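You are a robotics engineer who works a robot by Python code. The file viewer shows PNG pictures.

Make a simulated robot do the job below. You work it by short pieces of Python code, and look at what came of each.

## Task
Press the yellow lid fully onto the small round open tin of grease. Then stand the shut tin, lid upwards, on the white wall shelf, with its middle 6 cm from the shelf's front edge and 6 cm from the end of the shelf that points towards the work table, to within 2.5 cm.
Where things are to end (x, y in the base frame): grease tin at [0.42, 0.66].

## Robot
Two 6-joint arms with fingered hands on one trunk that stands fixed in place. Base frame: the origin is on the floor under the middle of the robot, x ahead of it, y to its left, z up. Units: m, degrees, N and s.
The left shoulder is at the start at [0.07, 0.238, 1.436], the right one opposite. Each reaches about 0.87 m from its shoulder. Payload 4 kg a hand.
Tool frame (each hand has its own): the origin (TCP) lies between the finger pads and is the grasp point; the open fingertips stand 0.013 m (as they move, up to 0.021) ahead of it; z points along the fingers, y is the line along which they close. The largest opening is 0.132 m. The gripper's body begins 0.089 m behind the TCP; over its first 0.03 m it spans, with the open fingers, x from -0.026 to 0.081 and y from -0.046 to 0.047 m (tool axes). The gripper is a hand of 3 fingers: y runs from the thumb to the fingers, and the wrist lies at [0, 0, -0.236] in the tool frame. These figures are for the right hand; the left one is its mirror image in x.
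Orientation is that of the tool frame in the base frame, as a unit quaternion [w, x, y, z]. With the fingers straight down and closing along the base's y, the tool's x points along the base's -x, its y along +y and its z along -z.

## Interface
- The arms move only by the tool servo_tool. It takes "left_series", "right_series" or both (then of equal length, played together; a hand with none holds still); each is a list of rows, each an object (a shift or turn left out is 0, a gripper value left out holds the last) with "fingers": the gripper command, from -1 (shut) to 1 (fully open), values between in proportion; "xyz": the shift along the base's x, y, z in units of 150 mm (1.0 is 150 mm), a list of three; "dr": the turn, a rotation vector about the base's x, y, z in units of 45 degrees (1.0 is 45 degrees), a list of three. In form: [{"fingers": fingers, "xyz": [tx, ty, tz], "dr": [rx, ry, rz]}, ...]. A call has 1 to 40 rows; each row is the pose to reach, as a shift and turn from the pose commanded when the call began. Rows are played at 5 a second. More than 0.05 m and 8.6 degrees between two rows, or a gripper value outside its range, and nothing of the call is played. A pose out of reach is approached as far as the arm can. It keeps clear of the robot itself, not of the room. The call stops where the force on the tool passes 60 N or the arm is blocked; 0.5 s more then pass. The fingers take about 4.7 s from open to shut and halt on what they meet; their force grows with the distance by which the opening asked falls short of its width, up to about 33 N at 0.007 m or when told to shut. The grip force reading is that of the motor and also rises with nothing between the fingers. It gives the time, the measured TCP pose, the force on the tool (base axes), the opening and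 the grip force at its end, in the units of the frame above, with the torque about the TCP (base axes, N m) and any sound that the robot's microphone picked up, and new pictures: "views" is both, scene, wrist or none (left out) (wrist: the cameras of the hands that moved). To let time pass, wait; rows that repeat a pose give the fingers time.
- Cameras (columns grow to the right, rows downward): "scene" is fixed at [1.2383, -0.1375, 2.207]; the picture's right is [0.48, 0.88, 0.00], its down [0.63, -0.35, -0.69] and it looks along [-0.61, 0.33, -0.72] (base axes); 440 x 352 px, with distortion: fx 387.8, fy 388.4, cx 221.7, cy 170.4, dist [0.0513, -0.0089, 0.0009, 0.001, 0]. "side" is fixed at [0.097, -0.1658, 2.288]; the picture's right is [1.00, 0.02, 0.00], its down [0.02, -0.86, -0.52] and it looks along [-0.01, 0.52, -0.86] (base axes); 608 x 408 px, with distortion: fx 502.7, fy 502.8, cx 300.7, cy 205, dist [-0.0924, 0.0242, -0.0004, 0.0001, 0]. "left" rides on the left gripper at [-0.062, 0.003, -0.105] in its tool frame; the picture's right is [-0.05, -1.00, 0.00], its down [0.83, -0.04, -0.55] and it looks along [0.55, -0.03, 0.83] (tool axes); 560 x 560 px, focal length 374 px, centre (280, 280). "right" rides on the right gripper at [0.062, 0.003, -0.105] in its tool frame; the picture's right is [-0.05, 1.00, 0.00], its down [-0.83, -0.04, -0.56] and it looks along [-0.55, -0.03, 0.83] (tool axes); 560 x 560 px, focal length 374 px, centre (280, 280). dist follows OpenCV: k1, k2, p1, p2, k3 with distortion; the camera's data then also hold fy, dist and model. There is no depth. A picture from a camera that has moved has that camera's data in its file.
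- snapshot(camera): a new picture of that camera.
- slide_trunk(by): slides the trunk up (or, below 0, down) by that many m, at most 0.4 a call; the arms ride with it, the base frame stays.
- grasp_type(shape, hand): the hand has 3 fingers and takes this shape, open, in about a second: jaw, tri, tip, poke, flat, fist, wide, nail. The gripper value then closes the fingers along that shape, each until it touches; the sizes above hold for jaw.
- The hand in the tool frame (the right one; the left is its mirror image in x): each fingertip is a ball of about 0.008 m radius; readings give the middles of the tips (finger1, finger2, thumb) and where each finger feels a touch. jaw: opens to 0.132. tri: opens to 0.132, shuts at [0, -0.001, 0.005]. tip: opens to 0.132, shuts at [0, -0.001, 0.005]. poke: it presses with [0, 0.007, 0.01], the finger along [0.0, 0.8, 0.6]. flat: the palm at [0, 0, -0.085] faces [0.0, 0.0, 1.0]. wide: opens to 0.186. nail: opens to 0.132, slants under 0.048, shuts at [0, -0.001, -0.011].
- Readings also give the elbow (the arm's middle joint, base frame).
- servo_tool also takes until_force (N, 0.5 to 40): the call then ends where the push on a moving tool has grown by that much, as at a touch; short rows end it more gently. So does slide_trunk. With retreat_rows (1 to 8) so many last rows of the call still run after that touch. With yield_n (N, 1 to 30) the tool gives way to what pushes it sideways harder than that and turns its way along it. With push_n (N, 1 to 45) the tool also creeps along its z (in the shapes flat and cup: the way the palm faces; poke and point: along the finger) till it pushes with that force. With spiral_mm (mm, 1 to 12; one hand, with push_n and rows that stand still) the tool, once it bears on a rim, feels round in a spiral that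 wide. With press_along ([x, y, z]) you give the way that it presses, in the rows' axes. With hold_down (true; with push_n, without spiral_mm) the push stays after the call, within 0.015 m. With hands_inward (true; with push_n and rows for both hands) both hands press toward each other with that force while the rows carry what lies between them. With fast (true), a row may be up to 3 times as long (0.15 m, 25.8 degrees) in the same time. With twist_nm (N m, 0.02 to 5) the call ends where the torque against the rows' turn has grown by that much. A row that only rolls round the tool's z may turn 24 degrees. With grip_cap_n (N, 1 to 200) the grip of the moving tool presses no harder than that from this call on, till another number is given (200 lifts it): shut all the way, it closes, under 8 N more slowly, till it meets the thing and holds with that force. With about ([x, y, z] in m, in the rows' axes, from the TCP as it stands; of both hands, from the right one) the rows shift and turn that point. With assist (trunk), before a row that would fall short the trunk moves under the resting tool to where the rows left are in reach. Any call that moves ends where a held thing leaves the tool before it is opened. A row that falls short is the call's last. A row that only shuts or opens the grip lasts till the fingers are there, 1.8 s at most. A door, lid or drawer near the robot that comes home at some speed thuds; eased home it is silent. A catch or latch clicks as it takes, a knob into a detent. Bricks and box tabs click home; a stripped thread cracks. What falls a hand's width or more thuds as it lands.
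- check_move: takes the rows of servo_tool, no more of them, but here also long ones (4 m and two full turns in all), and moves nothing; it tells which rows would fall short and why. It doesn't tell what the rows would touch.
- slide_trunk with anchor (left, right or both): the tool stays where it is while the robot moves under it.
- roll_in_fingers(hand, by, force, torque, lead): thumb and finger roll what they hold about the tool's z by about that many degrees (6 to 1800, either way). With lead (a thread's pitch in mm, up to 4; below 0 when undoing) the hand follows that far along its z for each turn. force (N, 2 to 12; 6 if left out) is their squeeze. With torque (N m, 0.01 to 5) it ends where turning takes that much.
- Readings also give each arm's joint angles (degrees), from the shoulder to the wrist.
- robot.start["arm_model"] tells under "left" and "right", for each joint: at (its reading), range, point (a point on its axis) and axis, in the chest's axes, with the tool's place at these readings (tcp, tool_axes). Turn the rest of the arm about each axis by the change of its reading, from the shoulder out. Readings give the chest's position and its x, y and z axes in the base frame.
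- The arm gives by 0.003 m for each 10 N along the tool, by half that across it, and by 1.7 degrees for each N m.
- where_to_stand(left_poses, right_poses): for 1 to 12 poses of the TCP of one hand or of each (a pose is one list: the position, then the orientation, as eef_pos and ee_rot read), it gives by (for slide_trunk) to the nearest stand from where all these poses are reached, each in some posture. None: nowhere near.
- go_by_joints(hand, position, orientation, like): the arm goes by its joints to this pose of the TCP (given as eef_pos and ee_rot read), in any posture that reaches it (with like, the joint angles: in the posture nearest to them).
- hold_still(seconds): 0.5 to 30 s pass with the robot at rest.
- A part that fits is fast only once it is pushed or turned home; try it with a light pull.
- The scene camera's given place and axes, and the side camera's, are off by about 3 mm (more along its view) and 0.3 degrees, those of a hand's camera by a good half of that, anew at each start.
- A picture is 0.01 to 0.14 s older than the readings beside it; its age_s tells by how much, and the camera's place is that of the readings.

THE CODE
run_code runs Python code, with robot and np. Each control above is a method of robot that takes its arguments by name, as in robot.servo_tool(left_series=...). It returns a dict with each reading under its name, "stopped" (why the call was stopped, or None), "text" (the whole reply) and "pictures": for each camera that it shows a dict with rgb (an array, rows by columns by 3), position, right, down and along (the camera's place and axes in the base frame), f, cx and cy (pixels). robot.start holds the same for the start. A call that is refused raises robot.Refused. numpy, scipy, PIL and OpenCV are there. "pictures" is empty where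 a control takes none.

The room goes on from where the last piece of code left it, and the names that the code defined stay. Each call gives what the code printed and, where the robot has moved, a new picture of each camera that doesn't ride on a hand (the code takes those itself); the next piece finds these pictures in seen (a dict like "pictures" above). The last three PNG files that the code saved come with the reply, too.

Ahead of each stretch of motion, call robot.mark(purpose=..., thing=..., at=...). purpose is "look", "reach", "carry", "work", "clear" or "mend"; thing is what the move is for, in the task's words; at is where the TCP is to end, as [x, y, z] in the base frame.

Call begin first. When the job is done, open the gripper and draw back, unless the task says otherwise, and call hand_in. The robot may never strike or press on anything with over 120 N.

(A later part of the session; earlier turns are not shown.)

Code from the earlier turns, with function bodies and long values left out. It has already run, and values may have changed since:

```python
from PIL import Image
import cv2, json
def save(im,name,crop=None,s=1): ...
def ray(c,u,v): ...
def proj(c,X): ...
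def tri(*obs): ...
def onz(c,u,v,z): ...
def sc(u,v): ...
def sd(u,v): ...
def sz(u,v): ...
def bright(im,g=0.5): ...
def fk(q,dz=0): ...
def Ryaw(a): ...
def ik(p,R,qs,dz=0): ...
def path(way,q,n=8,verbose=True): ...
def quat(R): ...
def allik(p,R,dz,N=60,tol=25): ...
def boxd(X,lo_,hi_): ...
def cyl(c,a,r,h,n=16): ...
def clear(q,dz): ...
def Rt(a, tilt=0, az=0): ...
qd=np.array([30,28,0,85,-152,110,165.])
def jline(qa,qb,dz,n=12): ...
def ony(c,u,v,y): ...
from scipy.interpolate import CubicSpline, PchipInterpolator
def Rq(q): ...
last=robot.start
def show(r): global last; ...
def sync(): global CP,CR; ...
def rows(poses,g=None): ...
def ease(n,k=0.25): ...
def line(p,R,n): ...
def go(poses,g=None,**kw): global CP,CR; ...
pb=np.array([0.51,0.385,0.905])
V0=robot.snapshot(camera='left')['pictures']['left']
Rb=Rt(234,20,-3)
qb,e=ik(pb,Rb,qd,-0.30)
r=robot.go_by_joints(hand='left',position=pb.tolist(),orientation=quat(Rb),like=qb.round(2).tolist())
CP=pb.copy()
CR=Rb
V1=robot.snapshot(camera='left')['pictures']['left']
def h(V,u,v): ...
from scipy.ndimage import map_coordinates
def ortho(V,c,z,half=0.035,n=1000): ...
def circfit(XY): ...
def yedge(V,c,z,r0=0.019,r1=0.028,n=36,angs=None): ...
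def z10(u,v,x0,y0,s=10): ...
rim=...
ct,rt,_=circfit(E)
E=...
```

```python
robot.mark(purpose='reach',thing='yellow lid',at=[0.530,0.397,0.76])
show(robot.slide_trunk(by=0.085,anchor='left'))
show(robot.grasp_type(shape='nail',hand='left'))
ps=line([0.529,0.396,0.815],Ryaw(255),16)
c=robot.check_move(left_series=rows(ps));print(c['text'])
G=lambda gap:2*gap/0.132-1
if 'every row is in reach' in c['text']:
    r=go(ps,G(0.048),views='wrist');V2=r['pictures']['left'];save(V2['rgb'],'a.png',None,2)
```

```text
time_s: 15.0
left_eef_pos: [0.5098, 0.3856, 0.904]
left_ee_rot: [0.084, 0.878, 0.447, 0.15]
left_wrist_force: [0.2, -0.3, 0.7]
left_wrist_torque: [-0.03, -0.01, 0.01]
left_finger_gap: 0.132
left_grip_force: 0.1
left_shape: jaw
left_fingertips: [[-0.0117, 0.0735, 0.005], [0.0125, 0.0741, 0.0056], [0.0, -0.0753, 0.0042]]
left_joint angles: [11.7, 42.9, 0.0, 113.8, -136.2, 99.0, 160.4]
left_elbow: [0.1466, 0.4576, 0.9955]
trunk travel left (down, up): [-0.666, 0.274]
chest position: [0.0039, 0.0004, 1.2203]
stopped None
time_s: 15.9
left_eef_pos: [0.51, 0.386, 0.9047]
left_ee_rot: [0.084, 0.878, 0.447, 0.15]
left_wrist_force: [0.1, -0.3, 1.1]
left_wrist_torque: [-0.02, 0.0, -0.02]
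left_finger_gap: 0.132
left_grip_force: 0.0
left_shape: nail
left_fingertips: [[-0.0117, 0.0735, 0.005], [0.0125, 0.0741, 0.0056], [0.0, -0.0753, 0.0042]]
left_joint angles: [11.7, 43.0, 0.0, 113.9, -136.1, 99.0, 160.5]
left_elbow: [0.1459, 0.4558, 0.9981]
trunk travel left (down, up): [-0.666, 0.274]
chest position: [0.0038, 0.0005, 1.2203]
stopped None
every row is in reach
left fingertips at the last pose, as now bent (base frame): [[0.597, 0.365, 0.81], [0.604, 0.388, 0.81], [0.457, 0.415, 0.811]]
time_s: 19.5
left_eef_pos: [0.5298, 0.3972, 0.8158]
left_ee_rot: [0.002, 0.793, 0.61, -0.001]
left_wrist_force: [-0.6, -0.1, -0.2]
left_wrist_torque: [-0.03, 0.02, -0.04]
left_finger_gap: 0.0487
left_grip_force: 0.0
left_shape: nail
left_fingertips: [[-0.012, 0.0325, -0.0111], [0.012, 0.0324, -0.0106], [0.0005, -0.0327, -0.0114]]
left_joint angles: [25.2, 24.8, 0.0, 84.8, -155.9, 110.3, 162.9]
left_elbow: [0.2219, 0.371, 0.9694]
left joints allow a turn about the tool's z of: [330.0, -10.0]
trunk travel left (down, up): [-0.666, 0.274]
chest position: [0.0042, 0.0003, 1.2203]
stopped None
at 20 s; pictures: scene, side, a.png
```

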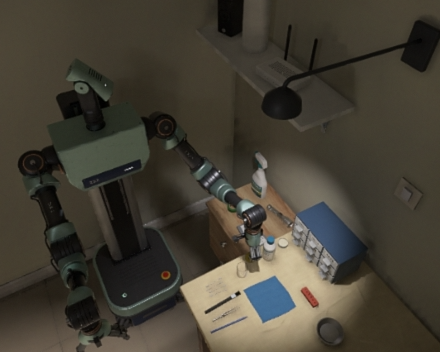

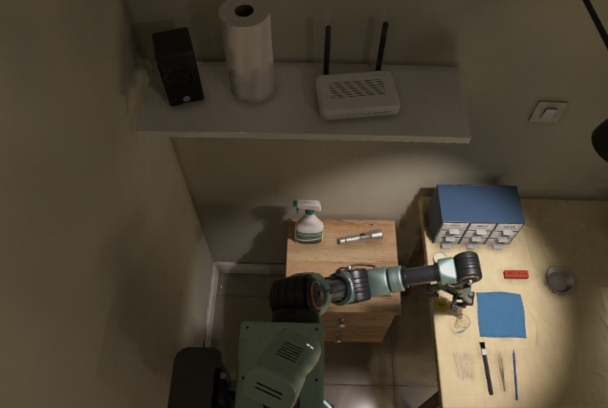

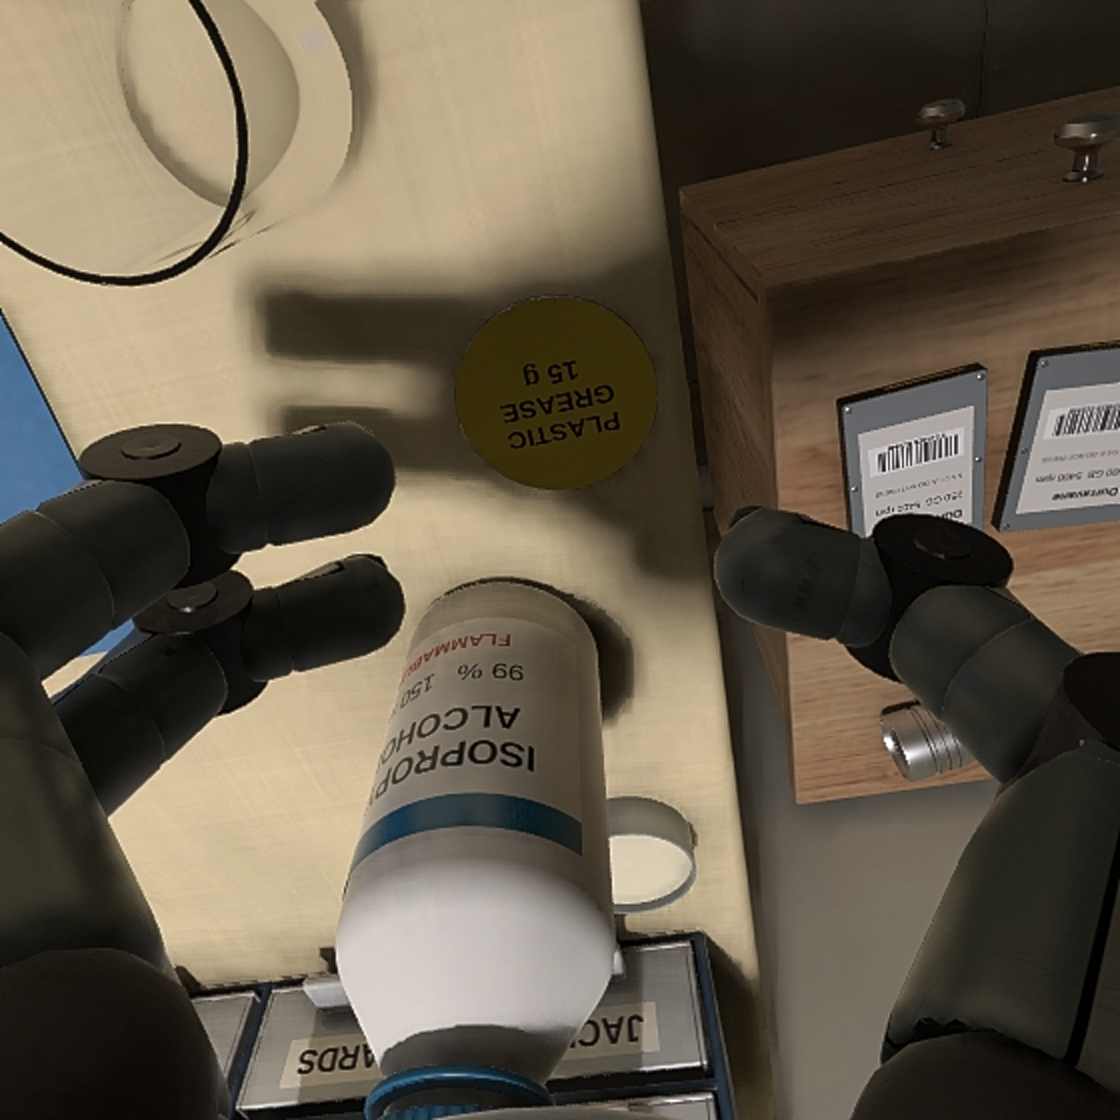

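```python
def avg(n=6):
    Vs=[robot.snapshot(camera='left')['pictures']['left'] for i in range(n)]
    V=dict(Vs[-1]);V['rgb']=np.mean([v['rgb'].astype(float) for v in Vs],0).round().astype(np.uint8);return V
V2b=avg();print(V2['position'],V2b['position'])
save(bright(V2b['rgb'],0.55),'a.png',(215,135,345,265),8)
save(bright(V2b['rgb'],0.5),'b.png',(100,190,460,350),4)
for z in (0.757,0.76,0.763,0.766):
    for V in (V0,V1,V2b):
        E=yedge(V,(0.529,0.396),z);c,r_,res=circfit(E);print(z,c.round(4),round(r_,4),res.std().round(5))
```

```text
[0.5162 0.3356 0.921 ] [0.5162 0.3356 0.921 ]
0.757 [0.5295 0.3961] 0.0232 0.00036
0.757 [0.5313 0.3975] 0.0235 0.00013
0.757 [0.5303 0.3975] 0.0237 0.00067
0.76 [0.5282 0.3965] 0.0231 0.0003
0.76 [0.5302 0.3967] 0.0232 0.00011
0.76 [0.5301 0.3966] 0.0232 0.00052
0.763 [0.527  0.3967] 0.0232 0.00028
0.763 [0.529  0.3959] 0.0229 0.00011
0.763 [0.53   0.3959] 0.0227 0.00036
0.766 [0.5259 0.3969] 0.0231 0.00046
0.766 [0.5279 0.3951] 0.0226 0.00011
0.766 [0.5298 0.3951] 0.0223 0.00055
at 20 s; pictures: a.png, b.png
```

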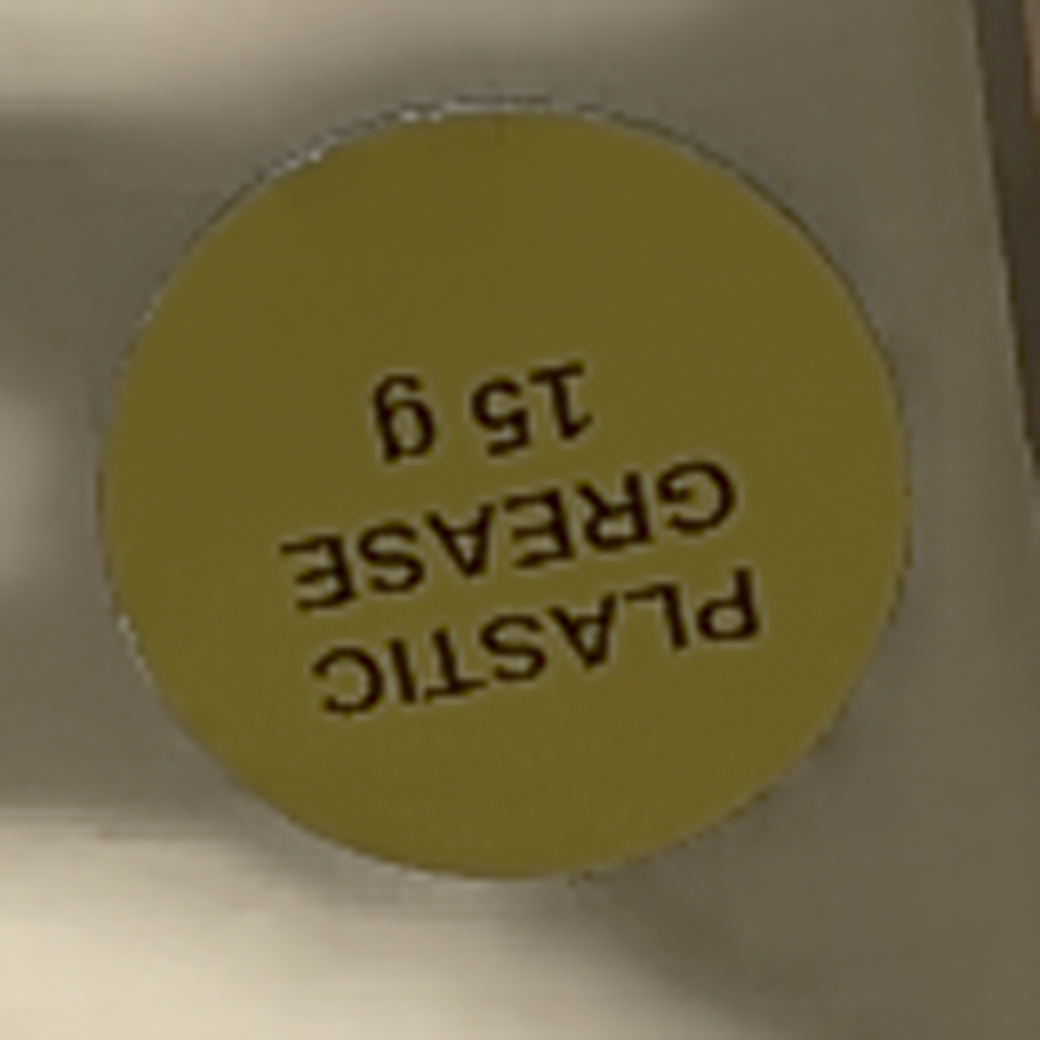

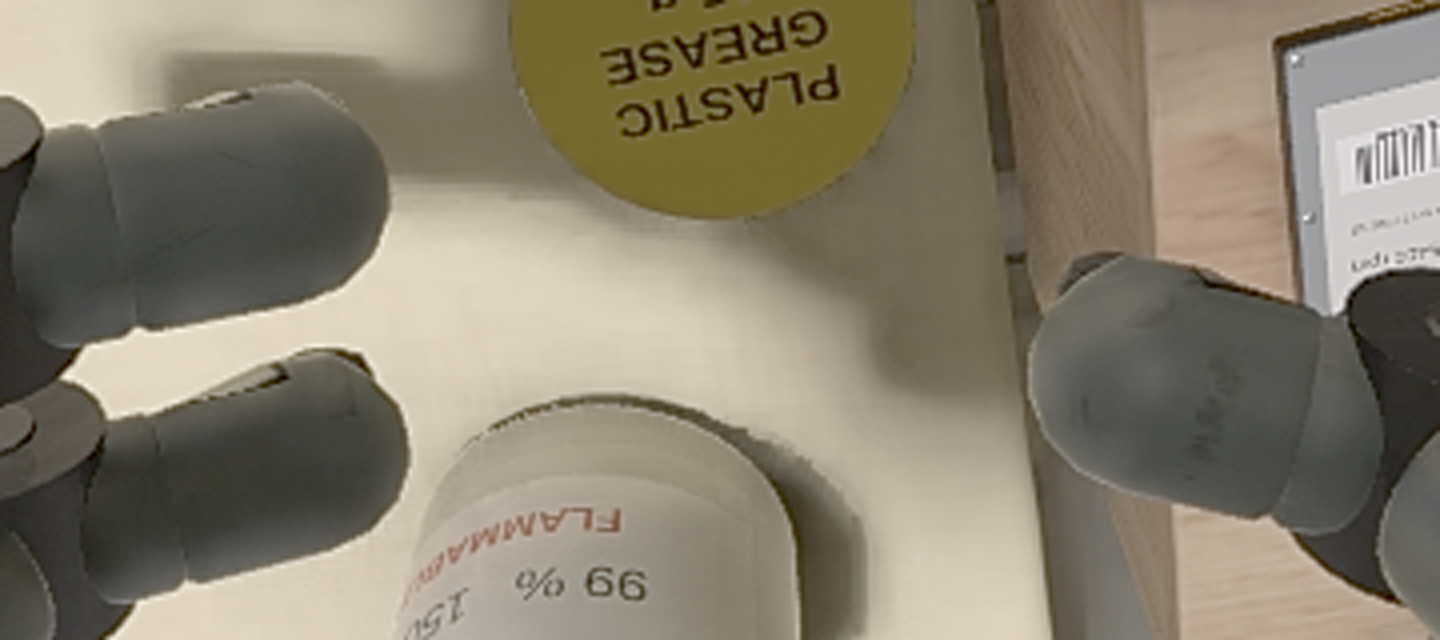

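```python
def overlay(V,r,name,crop=(100,190,460,350),s=4,circles=(),gam=0.5):
    im=bright(V['rgb'],gam)[crop[1]:crop[3],crop[0]:crop[2]]
    im=cv2.resize(im,None,fx=s,fy=s,interpolation=cv2.INTER_CUBIC)
    p=np.array(r['left_eef_pos']);R=Rq(r['left_ee_rot'])
    def dots(X,col):
        for u,v in proj(V,X): cv2.circle(im,(int(round((u-crop[0]+.5)*s-.5)),int(round((v-crop[1]+.5)*s-.5))),1,col,-1)
    for t in r['left_fingertips']:
        c=p+R@t;dots(cyl(c,c-V['position'],0.008,0,40),(255,0,0))
    for c,rad in circles: dots(cyl(np.array(c),np.array([0,0,1.]),rad,0,60),(0,0,255))
    Image.fromarray(im).save(name)
overlay(V2b,last,'a.png')
```

```text
at 20 s; pictures: a.png
```

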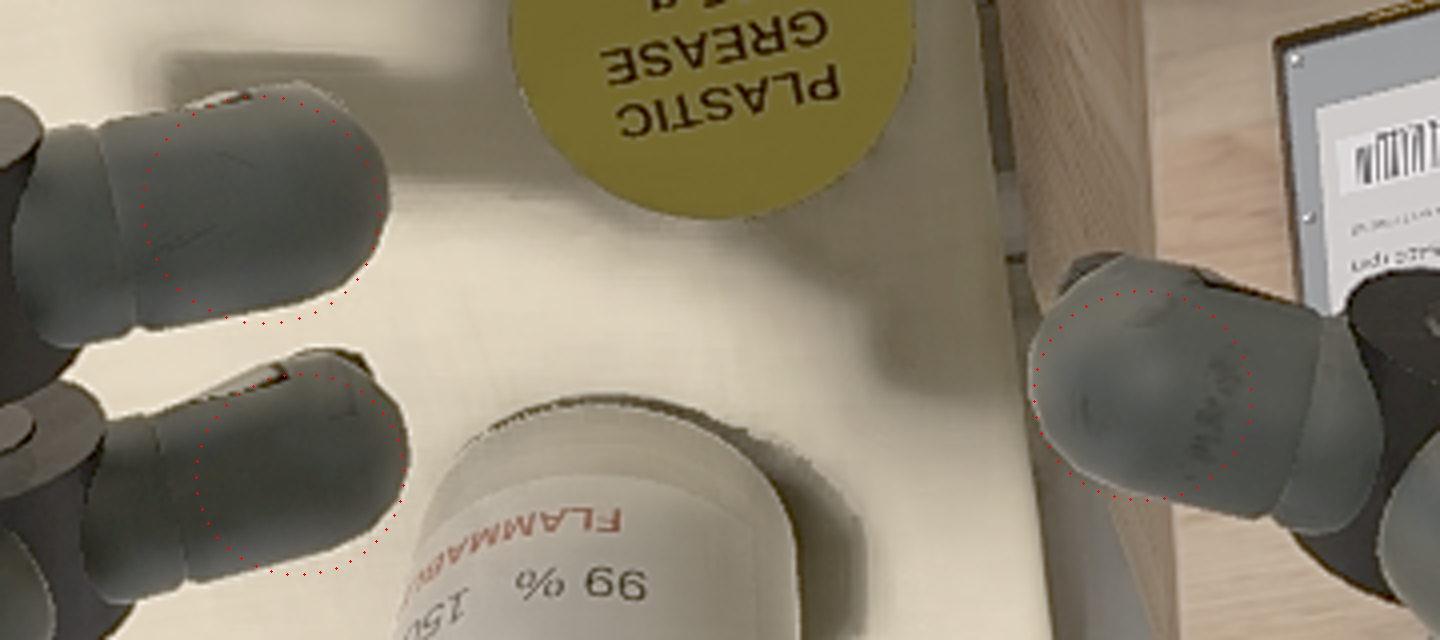

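```python
zs=list(np.arange(0.810,0.7649,-0.005))+list(np.arange(0.763,0.7449,-0.002))
ps=[(np.array([0.5286,0.396,z]),Ryaw(255)) for z in zs]
r=go(ps,until_force=3,views='wrist');V3=avg(4)
overlay(V3,last,'a.png',crop=(120,170,440,370),s=4)
save(V3['rgb'],'b.png',None,2)
```

```text
time_s: 23.2
left_eef_pos: [0.5276, 0.3949, 0.7578]
left_ee_rot: [0.002, 0.793, 0.61, 0.0]
left_wrist_force: [0.6, 0.3, 1.0]
left_wrist_torque: [0.0, 0.0, -0.01]
left_finger_gap: 0.0487
left_grip_force: 0.0
left_shape: nail
left_fingertips: [[-0.012, 0.0325, -0.0111], [0.012, 0.0324, -0.0106], [0.0005, -0.0327, -0.0114]]
left_touch: [-, [0.012, 0.0278, -0.0016], -]
left_joint angles: [22.6, 22.5, 0.0, 78.5, -158.7, 101.6, 160.7]
left_elbow: [0.2111, 0.3615, 0.9577]
left joints allow a turn about the tool's z of: [330.0, -10.0]
trunk travel left (down, up): [-0.666, 0.274]
chest position: [0.004, 0.0002, 1.2203]
stopped in row 16 (left hand): the force on the tool changed by as much as was asked; the commanded pose now lies on the row's line, as far along as the tool got
stopped stopped in row 16 (left hand): the force on the tool changed by as much as was asked; the commanded pose now lies on the row's line, as far along as the tool got
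at 23 s; pictures: scene, side, a.png, b.png
```

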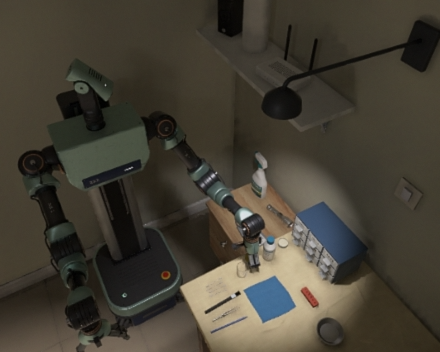

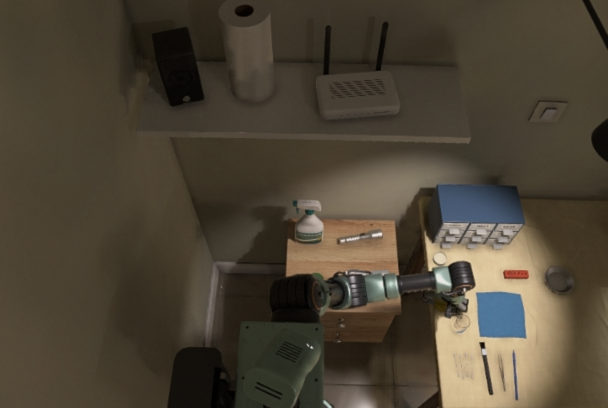

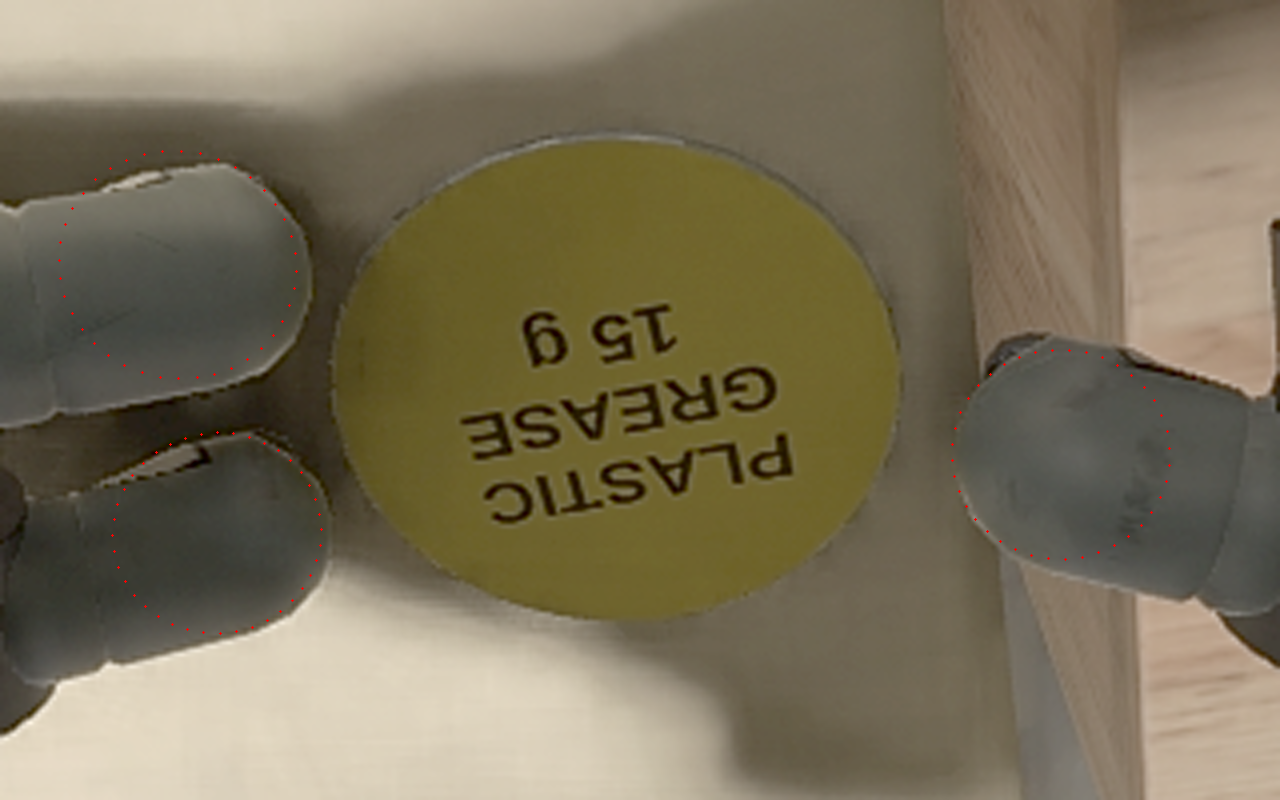

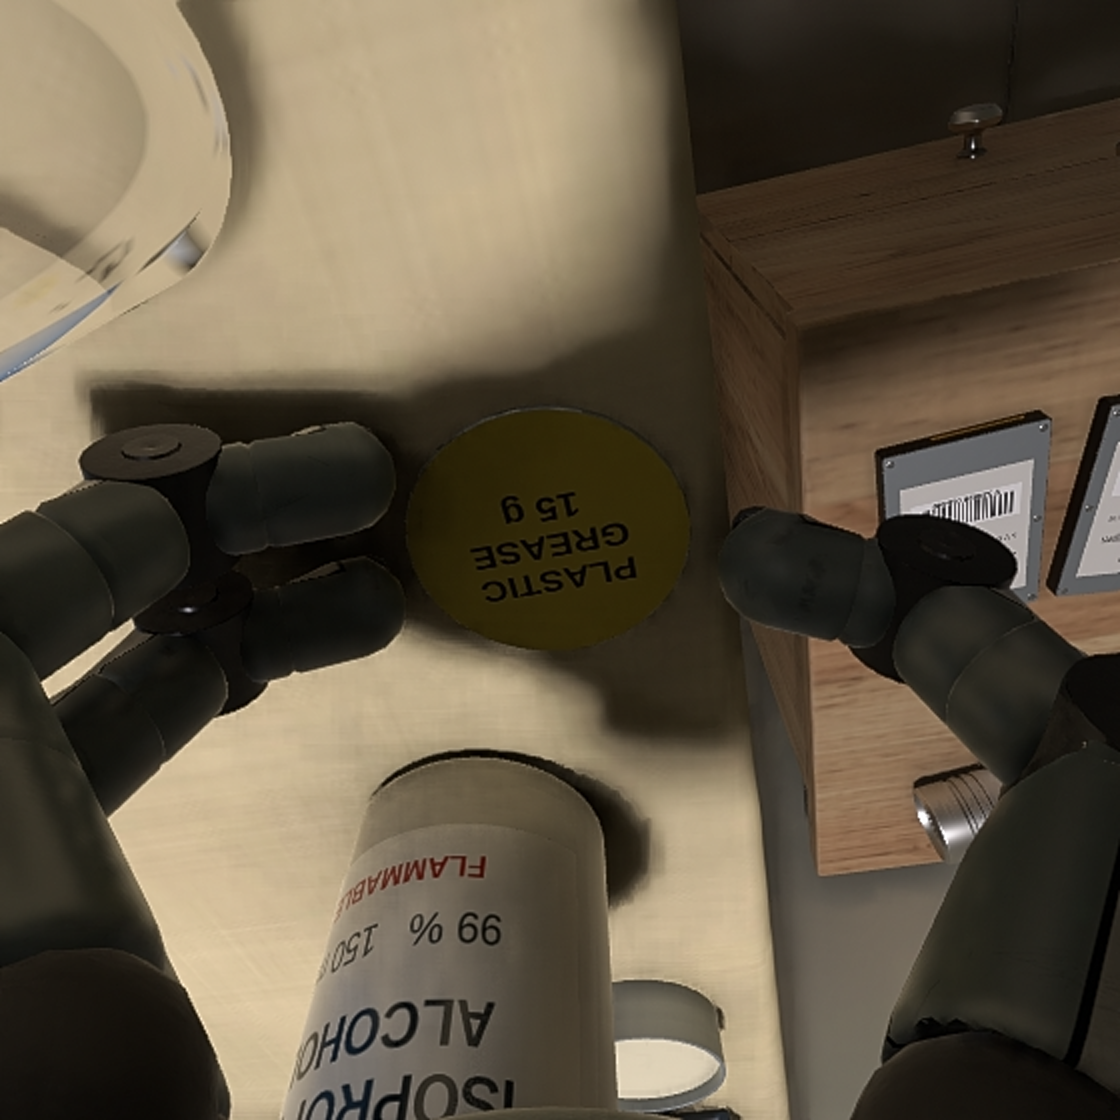

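```python
def yedge(V,c,z,r0=0.017,r1=0.028,n=48,angs=None):
    im=V['rgb'].astype(float)+1;B=im[...,2]/im[...,0]
    out=[]
    for t in (np.linspace(0,2*np.pi,n,endpoint=False) if angs is None else np.radians(angs)):
        rr=np.linspace(r0,r1,111);Pw=np.c_[c[0]+rr*np.cos(t),c[1]+rr*np.sin(t),np.full(111,z)]
        uv=proj(V,Pw);b=map_coordinates(B,[uv[:,1],uv[:,0]],order=1)
        b0=np.median(b[:15]);th=(b0+0.7)/2
        i=np.where((b[:-1]<th)&(b[1:]>=th))[0]
        if len(i): out.append(Pw[i[0],:2])
    return np.array(out)
for z in (0.758,0.76,0.762,0.764):
    for V in (V1,V2b,V3):
        E=yedge(V,(0.530,0.396),z);c,r_,res=circfit(E);print(z,c.round(4),round(r_,4),res.std().round(5))
p=np.array(last['left_eef_pos']);R=Rq(last['left_ee_rot'])
for z in (0.76,0.762):
    c,_,_=circfit(yedge(V3,(0.530,0.396),z));print((np.r_[c,z]-p)@R)
print('edge',onz(V3,120+965/4,170+250/4,0.7594),onz(V2b,668/2,250/2,0.7594),onz(V2b,735/2,800/2,0.7594))
```

```text
0.758 [0.5309 0.3973] 0.0231 0.0002
0.758 [0.5303 0.3981] 0.0232 0.0002
0.758 [0.5302 0.3994] 0.0237 0.00048
0.76 [0.5302 0.3968] 0.0229 0.00018
0.76 [0.5301 0.3973] 0.0229 0.0002
0.76 [0.5302 0.3981] 0.0235 0.00089
0.762 [0.5294 0.3962] 0.0228 0.00013
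0.762 [0.53   0.3966] 0.0226 0.00021
0.762 [0.5294 0.397 ] 0.0228 0.0003
0.764 [0.5287 0.3957] 0.0226 0.00018
0.764 [0.5298 0.3958] 0.0223 0.00019
0.764 [0.5295 0.3957] 0.0225 0.00078
[ 0.00374736  0.00171335 -0.00220372]
[ 0.00250425  0.00120603 -0.00420232]
edge [0.50017309 0.39036343 0.7594    ] [0.50120224 0.37086699 0.7594    ] [0.50146457 0.54512248 0.7594    ]
at 23 s; pictures: none, as the robot has not moved
```

```python
ps=[(CP+[0.002,0.0008,0],CR)]*5
r=go(ps,push_n=3)
r=go([(CP,CR)]*4,-1,push_n=3,grip_cap_n=5)
V4=avg(4)
overlay(V4,last,'a.png',crop=(120,170,440,370),s=4)
```

```text
time_s: 24.7
left_eef_pos: [0.5291, 0.3961, 0.7569]
left_ee_rot: [0.002, 0.793, 0.61, 0.0]
left_wrist_force: [0.4, -0.3, 4.1]
left_mean force: [-0.78, -0.83, 3.11]
left_wrist_torque: [-0.05, -0.1, -0.01]
left_finger_gap: 0.0487
left_grip_force: 0.2
left_shape: nail
left_fingertips: [[-0.012, 0.0325, -0.0111], [0.012, 0.0324, -0.0106], [0.0005, -0.0327, -0.0114]]
left_touch: [[-0.0105, 0.0285, -0.0009], [0.0122, 0.0287, -0.0017], -]
left_joint angles: [23.0, 22.5, 0.0, 77.9, -158.7, 101.4, 160.4]
left_elbow: [0.212, 0.3588, 0.9592]
left joints allow a turn about the tool's z of: [330.0, -10.0]
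trunk travel left (down, up): [-0.666, 0.274]
chest position: [0.0035, -0.0001, 1.2204]
stopped None
time_s: 26.3
left_eef_pos: [0.5294, 0.3964, 0.7565]
left_ee_rot: [0.002, 0.793, 0.61, -0.001]
left_wrist_force: [0.2, 0.3, 1.8]
left_mean force: [0.88, -0.05, 2.47]
left_wrist_torque: [-0.01, -0.01, 0.01]
left_finger_gap: 0.0374
left_grip_force: 4.7
left_shape: nail
left_fingertips: [[-0.0119, 0.0268, -0.0108], [0.0117, 0.0265, -0.0114], [0.0001, -0.0279, -0.0116]]
left_touch: [[-0.0072, 0.0222, -0.0023], [0.0085, 0.0218, -0.0032], [0.0033, -0.0215, -0.0049]]
left_joint angles: [23.1, 22.4, 0.0, 77.7, -158.8, 101.5, 160.4]
left_elbow: [0.2164, 0.3585, 0.9593]
left joints allow a turn about the tool's z of: [330.0, -10.0]
trunk travel left (down, up): [-0.666, 0.274]
chest position: [0.004, -0.0, 1.2203]
stopped None
at 26 s; pictures: scene, side, a.png
```

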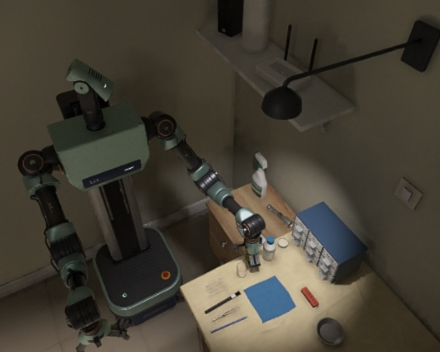

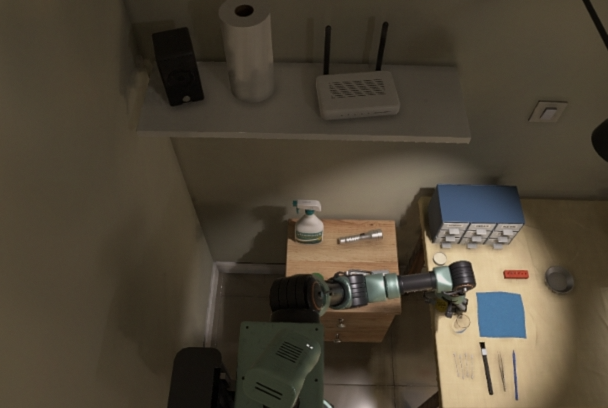

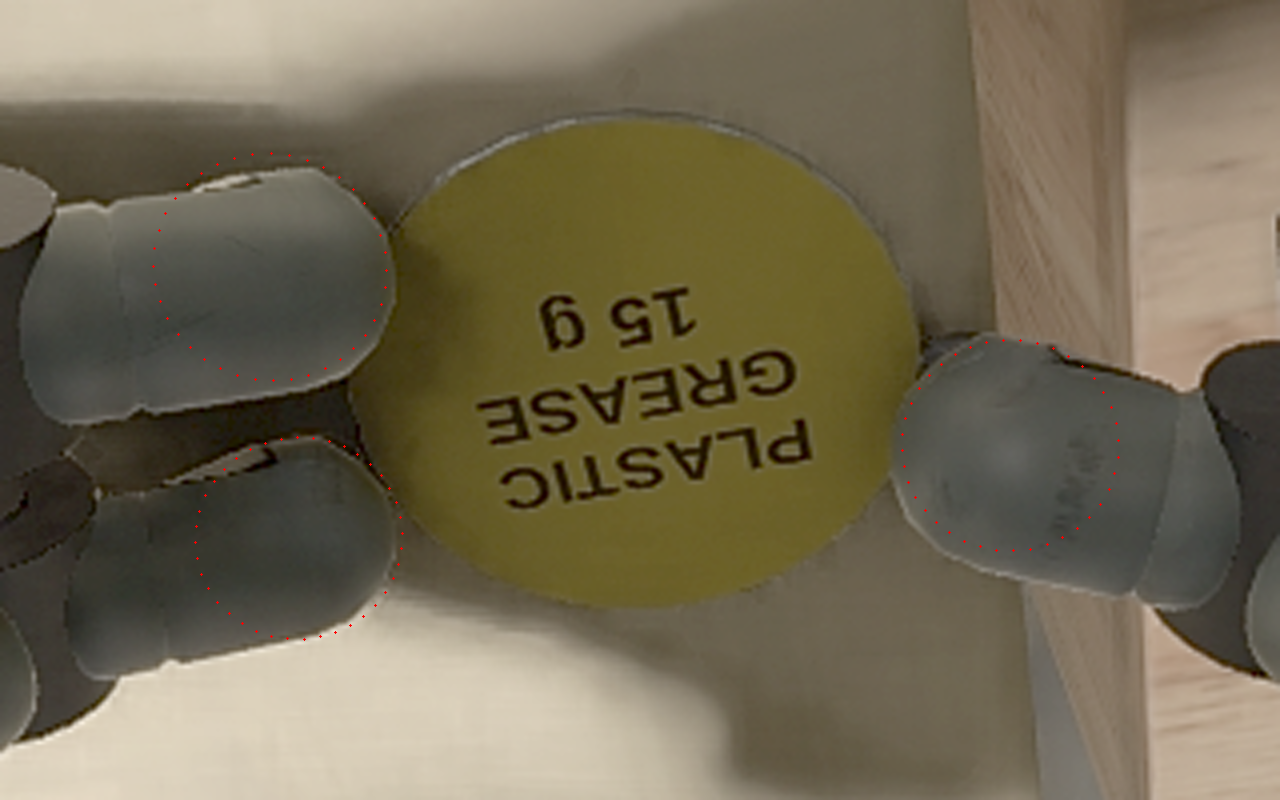

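```python
ZT=0.7592
print('box bottom corner',onz(*h(V1,922,706),ZT),onz(*h(V2b,706,932),ZT),onz(*h(V1,730,728),ZT))
yb=onz(*h(V1,922,706),ZT)[1]
for nm,pts in [('low',[(782,742),(846,735),(768,717),(833,708)]),('mid',[(766,842),(843,840),(754,815),(832,809)]),('top',[(750,962),(840,967),(738,933),(827,936)])]:
    a=ony(*h(V1,*pts[0]),yb);b=ony(*h(V1,*pts[1]),yb)
    print(nm,a.round(3),b.round(3),onz(*h(V1,*pts[2]),a[2]).round(3),onz(*h(V1,*pts[3]),b[2]).round(3))
E=np.array([onz(*h(V3,u,v),ZT)[:2] for u,v in [(375,795),(410,768),(470,756),(540,770),(585,803),(602,835)]]);print('bottle',circfit(E))
# knuckles in the tool frame
p=np.array(last['left_eef_pos']);R=Rq(last['left_ee_rot'])
def on_tool_x(V,u,v,x):
    o,r_=ray(V,u,v);o=(o-p)@R;r_=r_@R;return o+r_*(x-o[0])/r_[0]
print(on_tool_x(*h(V3,152,449),-0.022),on_tool_x(*h(V3,945,545),-0.011))
save(bright(V4['rgb']),'a.png',None,2)
save(bright(seen['scene']['rgb'],0.7),'b.png',(220,190,320,290),10)
save(bright(seen['side']['rgb'],0.7),'c.png',(400,240,500,340),10)
```

```text
box bottom corner [0.51983399 0.62110784 0.7592    ] [0.51881845 0.62105959 0.7592    ] [0.61370661 0.6200736  0.7592    ]
low [0.585 0.621 0.771] [0.554 0.621 0.771] [0.583 0.601 0.771] [0.552 0.601 0.771]
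mid [0.587 0.621 0.824] [0.553 0.621 0.824] [0.583 0.6   0.824] [0.549 0.598 0.824]
top [0.588 0.621 0.875] [0.553 0.621 0.874] [0.582 0.597 0.875] [0.548 0.597 0.874]
bottle (array([0.56102974, 0.47175039]), np.float64(0.02648083693844429), array([-0.00026754,  0.00022093,  0.00029248, -0.00016009, -0.00049942,  0.00040151]))
[-0.022       0.04878997 -0.02376945] [-0.011      -0.05503597 -0.01972552]
at 26 s; pictures: a.png, b.png, c.png
```

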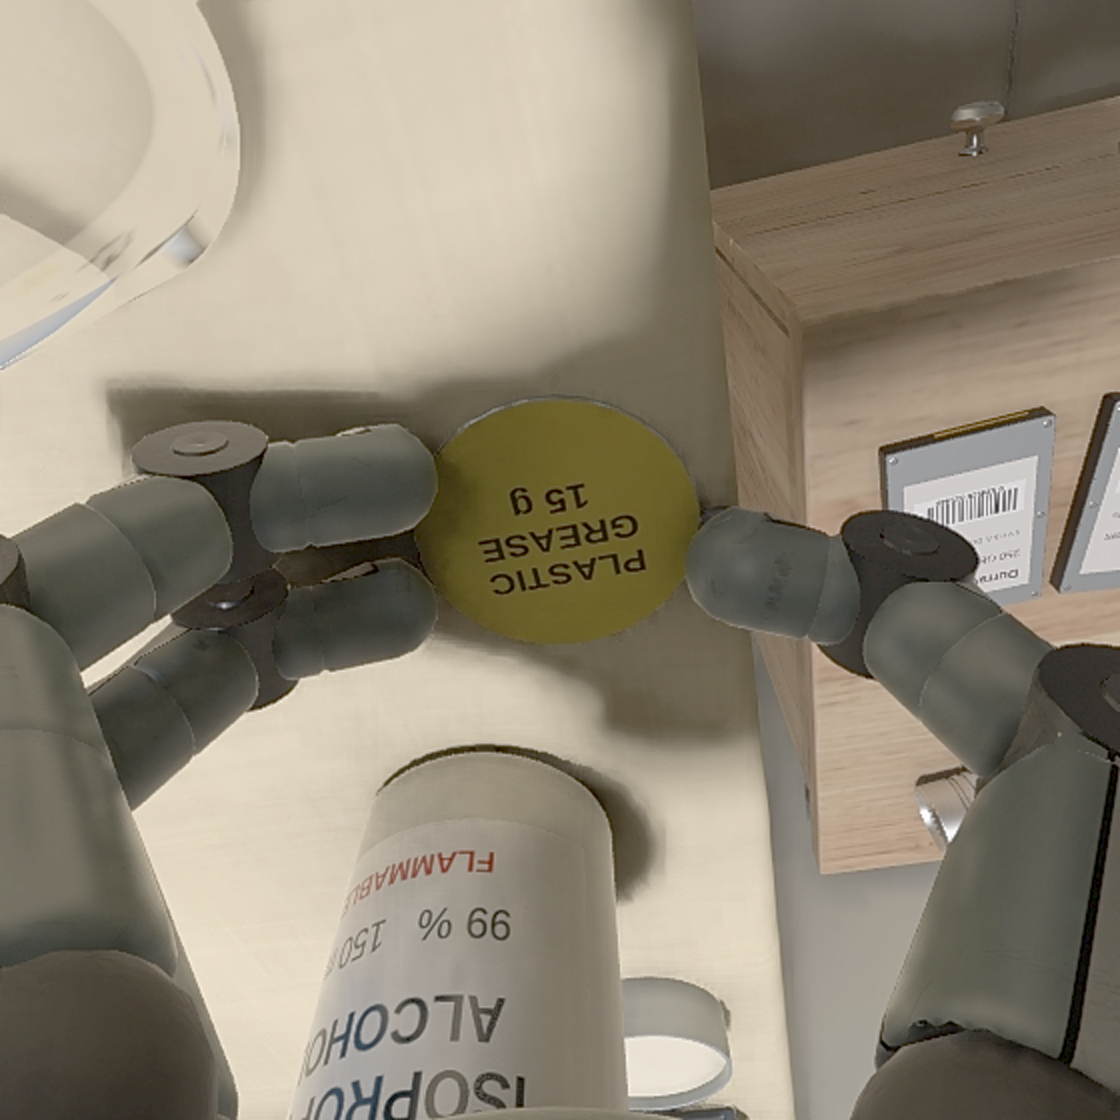

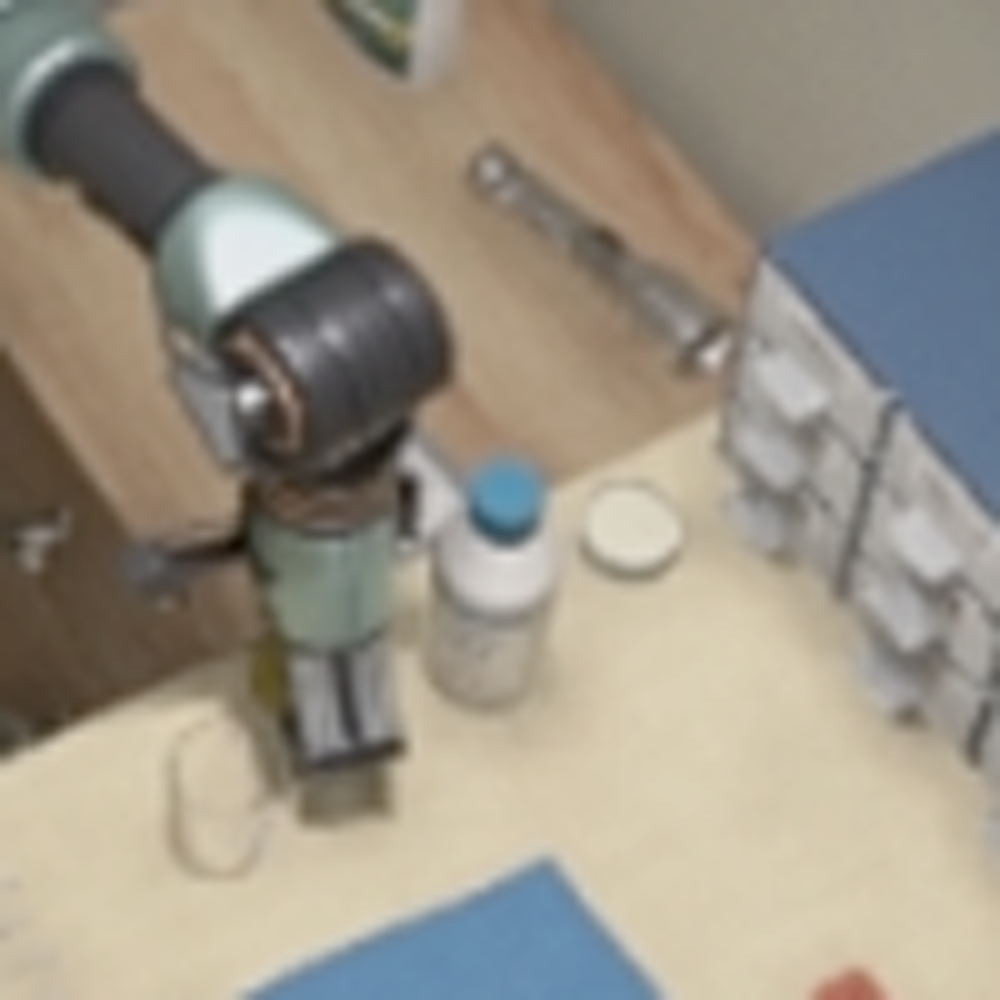

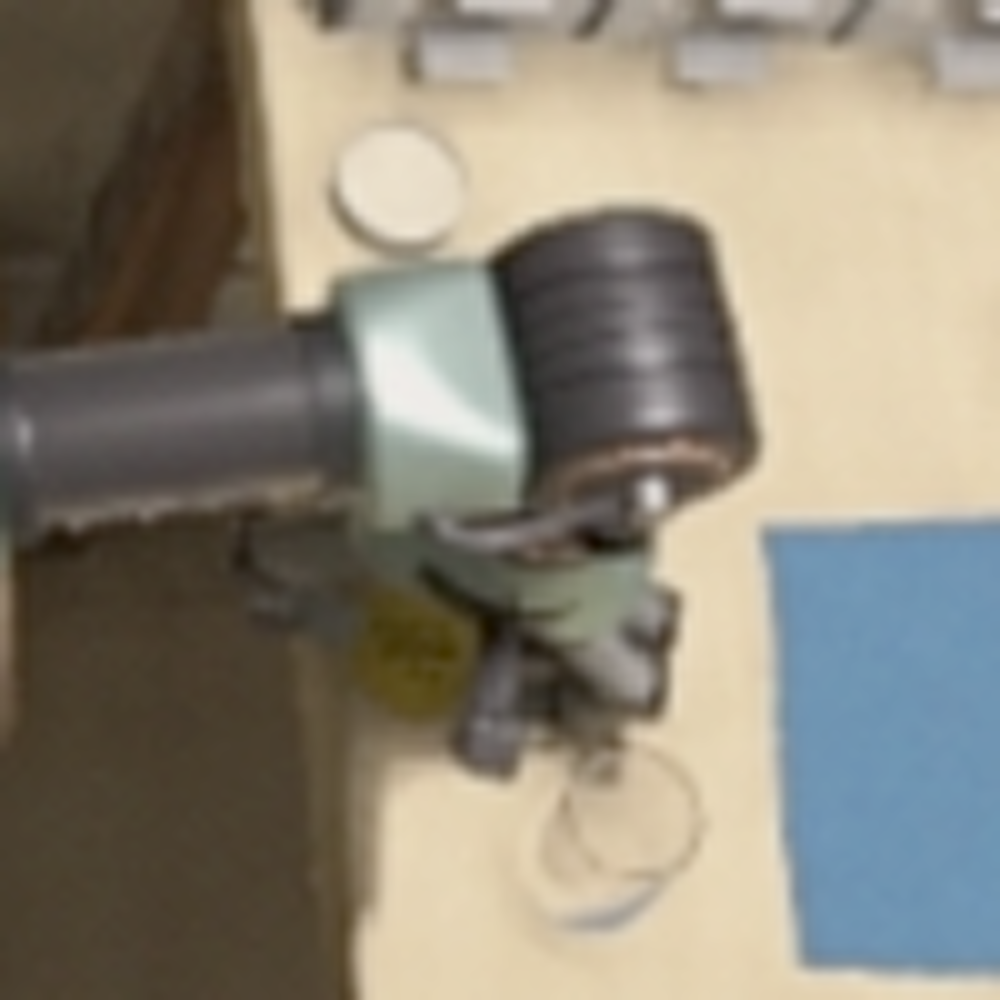

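```python
def boxpts(lo_,hi_,st=0.006):
    return np.array(np.meshgrid(*[np.linspace(a,b,max(2,int((b-a)/st)+1)) for a,b in zip(lo_,hi_)])).reshape(3,-1).T
HP=np.vstack([boxpts([-.024,.02,-.09],[.024,.082,0]),boxpts([-.013,-.082,-.09],[.013,-.02,0]),boxpts([-.028,-.047,-.138],[.028,.047,-.085]),boxpts([.028,-.02,-.15],[.04,.02,-.11]),boxpts([-.085,-.018,-.135],[-.028,.02,-.089]),cyl(np.array([0,0,-.165]),np.array([0,0,1.]),.036,.027)])
def cyld(X,c,rad,z1):
    return np.hypot(np.maximum(0,np.linalg.norm(X[:,:2]-c,axis=1)-rad),np.maximum(0,X[:,2]-z1)).min()
def hclear(p,R):
    X=HP@R.T+p
    b=min(cyld(X,[.56,.469],.026,.862),cyld(X,[.56,.469],.015,.892))
    g=cyld(X,[.576,.326],.022,.815)
    bx=boxd(X,[.518,.617,.75],[.79,.76,.925]).min()
    hd=min(boxd(X,[x0,.597,z-.004],[x0+.039,.62,z+.004]).min() for z in(.771,.824,.875) for x0 in (.548,.633))
    return np.array([b,g,bx,hd]).round(3)
for a in (225,230,235,240,245,250): print(a,hclear(np.array([.539,.556,.77]),Ryaw(a)))
def spline(way,n,k=0.2,wang=0.001):
    W=np.array(way,float);d=np.r_[0,np.cumsum(np.linalg.norm(np.diff(W[:,:3],axis=0),axis=1)+wang*np.abs(np.diff(W[:,3])))]
    f=PchipInterpolator(d/d[-1],W)
    return [(w[:3],Ryaw(w[3])) for w in f(ease(n,k))]
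sync()
lift=[(CP+[0,0,0.008*i],Ryaw(255)) for i in range(1,5)]
p1=lift[-1][0]
carry=spline([[*p1,255],[0.475,0.412,0.802,252],[0.44,0.47,0.808,245],[0.455,0.535,0.808,241],[0.495,0.556,0.808,240],[0.525,0.556,0.808,240]],20)
for p_,R_ in lift+carry: print(p_.round(3),hclear(p_,R_))
print(robot.check_move(left_series=rows(lift+carry))['text'])
```

```text
225 [0.    0.133 0.008 0.001]
230 [0.003 0.137 0.009 0.001]
235 [0.009 0.142 0.011 0.001]
240 [0.014 0.144 0.014 0.001]
245 [0.01  0.14  0.016 0.002]
250 [0.004 0.136 0.017 0.002]
[0.529 0.396 0.764] [0.017 0.01  0.177 0.159]
[0.529 0.396 0.772] [0.023 0.01  0.177 0.159]
[0.529 0.396 0.78 ] [0.023 0.01  0.177 0.16 ]
[0.529 0.396 0.788] [0.024 0.01  0.177 0.16 ]
[0.527 0.396 0.789] [0.025 0.009 0.177 0.161]
[0.52  0.397 0.791] [0.027 0.008 0.176 0.162]
[0.509 0.399 0.794] [0.03  0.006 0.175 0.163]
[0.494 0.403 0.798] [0.032 0.01  0.173 0.164]
[0.48  0.409 0.801] [0.031 0.021 0.17  0.163]
[0.469 0.416 0.803] [0.029 0.034 0.166 0.16 ]
[0.458 0.428 0.805] [0.024 0.049 0.158 0.154]
[0.448 0.443 0.807] [0.018 0.067 0.147 0.146]
[0.441 0.459 0.808] [0.014 0.082 0.135 0.137]
[0.44  0.475 0.808] [0.01  0.095 0.122 0.126]
[0.442 0.492 0.808] [0.009 0.107 0.106 0.112]
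[0.446 0.51  0.808] [0.012 0.121 0.088 0.098]
[0.451 0.526 0.808] [0.015 0.132 0.072 0.082]
[0.457 0.538 0.808] [0.015 0.14  0.058 0.069]
[0.472 0.549 0.808] [0.008 0.146 0.042 0.053]
[0.49  0.556 0.808] [0.001 0.148 0.027 0.04 ]
[0.505 0.556 0.808] [0.    0.147 0.02  0.032]
[0.516 0.556 0.808] [0.003 0.146 0.016 0.028]
[0.523 0.556 0.808] [0.007 0.146 0.016 0.025]
[0.525 0.556 0.808] [0.008 0.146 0.016 0.024]
every row is in reach
left fingertips at the last pose, as now bent (base frame): [[0.542, 0.533, 0.818], [0.555, 0.553, 0.818], [0.501, 0.57, 0.819]]
at 26 s; pictures: scene, side
```

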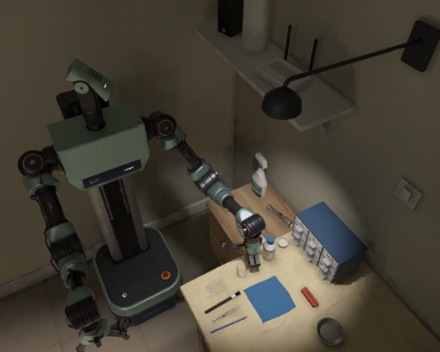

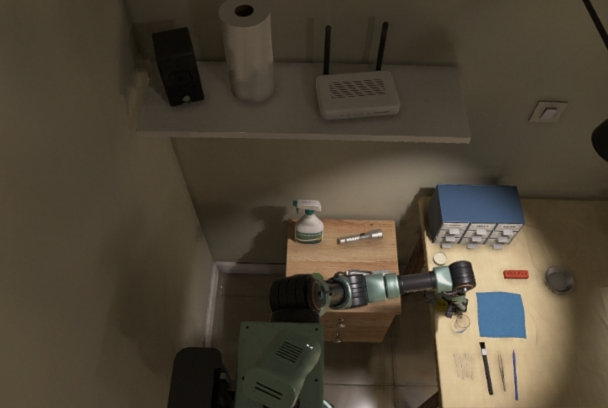

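```python
pr=np.array(last['right_eef_pos']);print(pr)
for nm,(u,v) in dict(box_lo_out=(630,1007),box_hi_out=(633,1044),box_in=(620,1008),cam_far=(503,1025),cam_lo=(524,999),cam_hi=(514,1037),tip=(587,852),tip2=(607,855),fl1=(562,1065),fl2=(625,1065)).items():
    print(nm,(ony(*h(V0,u,v),-0.236 if 'tip' not in nm else -0.162)-[0.655,-0.236,0.856]).round(3))
save(bright(V0['rgb']),'a.png',(235,410,345,560),7)
HP=np.vstack([boxpts([-.024,.02,-.035],[.024,.058,0]),boxpts([-.025,.03,-.09],[.025,.08,-.02]),boxpts([-.013,-.082,-.09],[.013,-.02,0]),boxpts([-.028,-.047,-.138],[.028,.047,-.085]),boxpts([.028,-.018,-.155],[.038,.018,-.119]),boxpts([-.085,-.018,-.135],[-.028,.02,-.089]),cyl(np.array([0,0,-.165]),np.array([0,0,1.]),.036,.027)])
for a in (235,240,245): print(a,hclear(np.array([.539,.556,.77]),Ryaw(a)),hclear(np.array([.539,.556,.758]),Ryaw(a)))
carry=spline([[*p1,255],[0.475,0.41,0.808,253],[0.43,0.47,0.812,251],[0.445,0.54,0.812,251],[0.49,0.562,0.808,250],[0.52,0.559,0.803,246]],20)
for p_,R_ in lift+carry: print(p_.round(3),hclear(p_,R_))
print(robot.check_move(left_series=rows(lift+carry))['text'])
```

```text
[ 0.6566 -0.2373  0.9441]
box_lo_out [0.052 0.    0.105]
box_hi_out [0.048 0.    0.139]
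box_in [0.04  0.    0.107]
cam_far [-0.085  0.     0.127]
cam_lo [-0.062  0.     0.104]
cam_hi [-0.075  0.     0.137]
tip [-0.01   0.074 -0.011]
tip2 [ 0.014  0.074 -0.011]
fl1 [-0.03   0.     0.158]
fl2 [0.035 0.    0.157]
235 [0.008 0.142 0.011 0.01 ] [0.008 0.142 0.011 0.002]
240 [0.014 0.144 0.014 0.01 ] [0.014 0.141 0.014 0.003]
245 [0.01  0.14  0.019 0.011] [0.01  0.136 0.019 0.003]
[0.529 0.396 0.764] [0.024 0.009 0.179 0.161]
[0.529 0.396 0.772] [0.024 0.009 0.179 0.162]
[0.529 0.396 0.78 ] [0.024 0.009 0.179 0.163]
[0.529 0.396 0.788] [0.027 0.009 0.179 0.164]
[0.527 0.396 0.79 ] [0.028 0.008 0.179 0.164]
[0.52  0.397 0.792] [0.03  0.007 0.179 0.166]
[0.509 0.398 0.797] [0.031 0.005 0.178 0.168]
[0.494 0.402 0.803] [0.031 0.013 0.176 0.17 ]
[0.479 0.408 0.807] [0.031 0.026 0.173 0.17 ]
[0.466 0.416 0.809] [0.028 0.04  0.17  0.167]
[0.451 0.429 0.81 ] [0.022 0.058 0.162 0.162]
[0.439 0.445 0.811] [0.02  0.078 0.151 0.152]
[0.431 0.462 0.812] [0.02  0.095 0.138 0.14 ]
[0.43  0.479 0.812] [0.02  0.109 0.123 0.125]
[0.433 0.499 0.812] [0.024 0.124 0.105 0.105]
[0.437 0.519 0.812] [0.027 0.139 0.086 0.085]
[0.443 0.536 0.812] [0.027 0.152 0.069 0.067]
[0.452 0.547 0.812] [0.024 0.159 0.055 0.054]
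[0.469 0.557 0.81 ] [0.019 0.164 0.036 0.039]
[0.488 0.562 0.808] [0.017 0.165 0.024 0.029]
[0.502 0.562 0.806] [0.015 0.162 0.019 0.024]
[0.512 0.561 0.805] [0.015 0.159 0.016 0.022]
[0.518 0.56  0.803] [0.015 0.157 0.015 0.021]
[0.52  0.559 0.803] [0.015 0.156 0.016 0.02 ]
every row is in reach
left fingertips at the last pose, as now bent (base frame): [[0.539, 0.537, 0.813], [0.55, 0.559, 0.813], [0.495, 0.57, 0.814]]
at 26 s; pictures: scene, side, a.png
```

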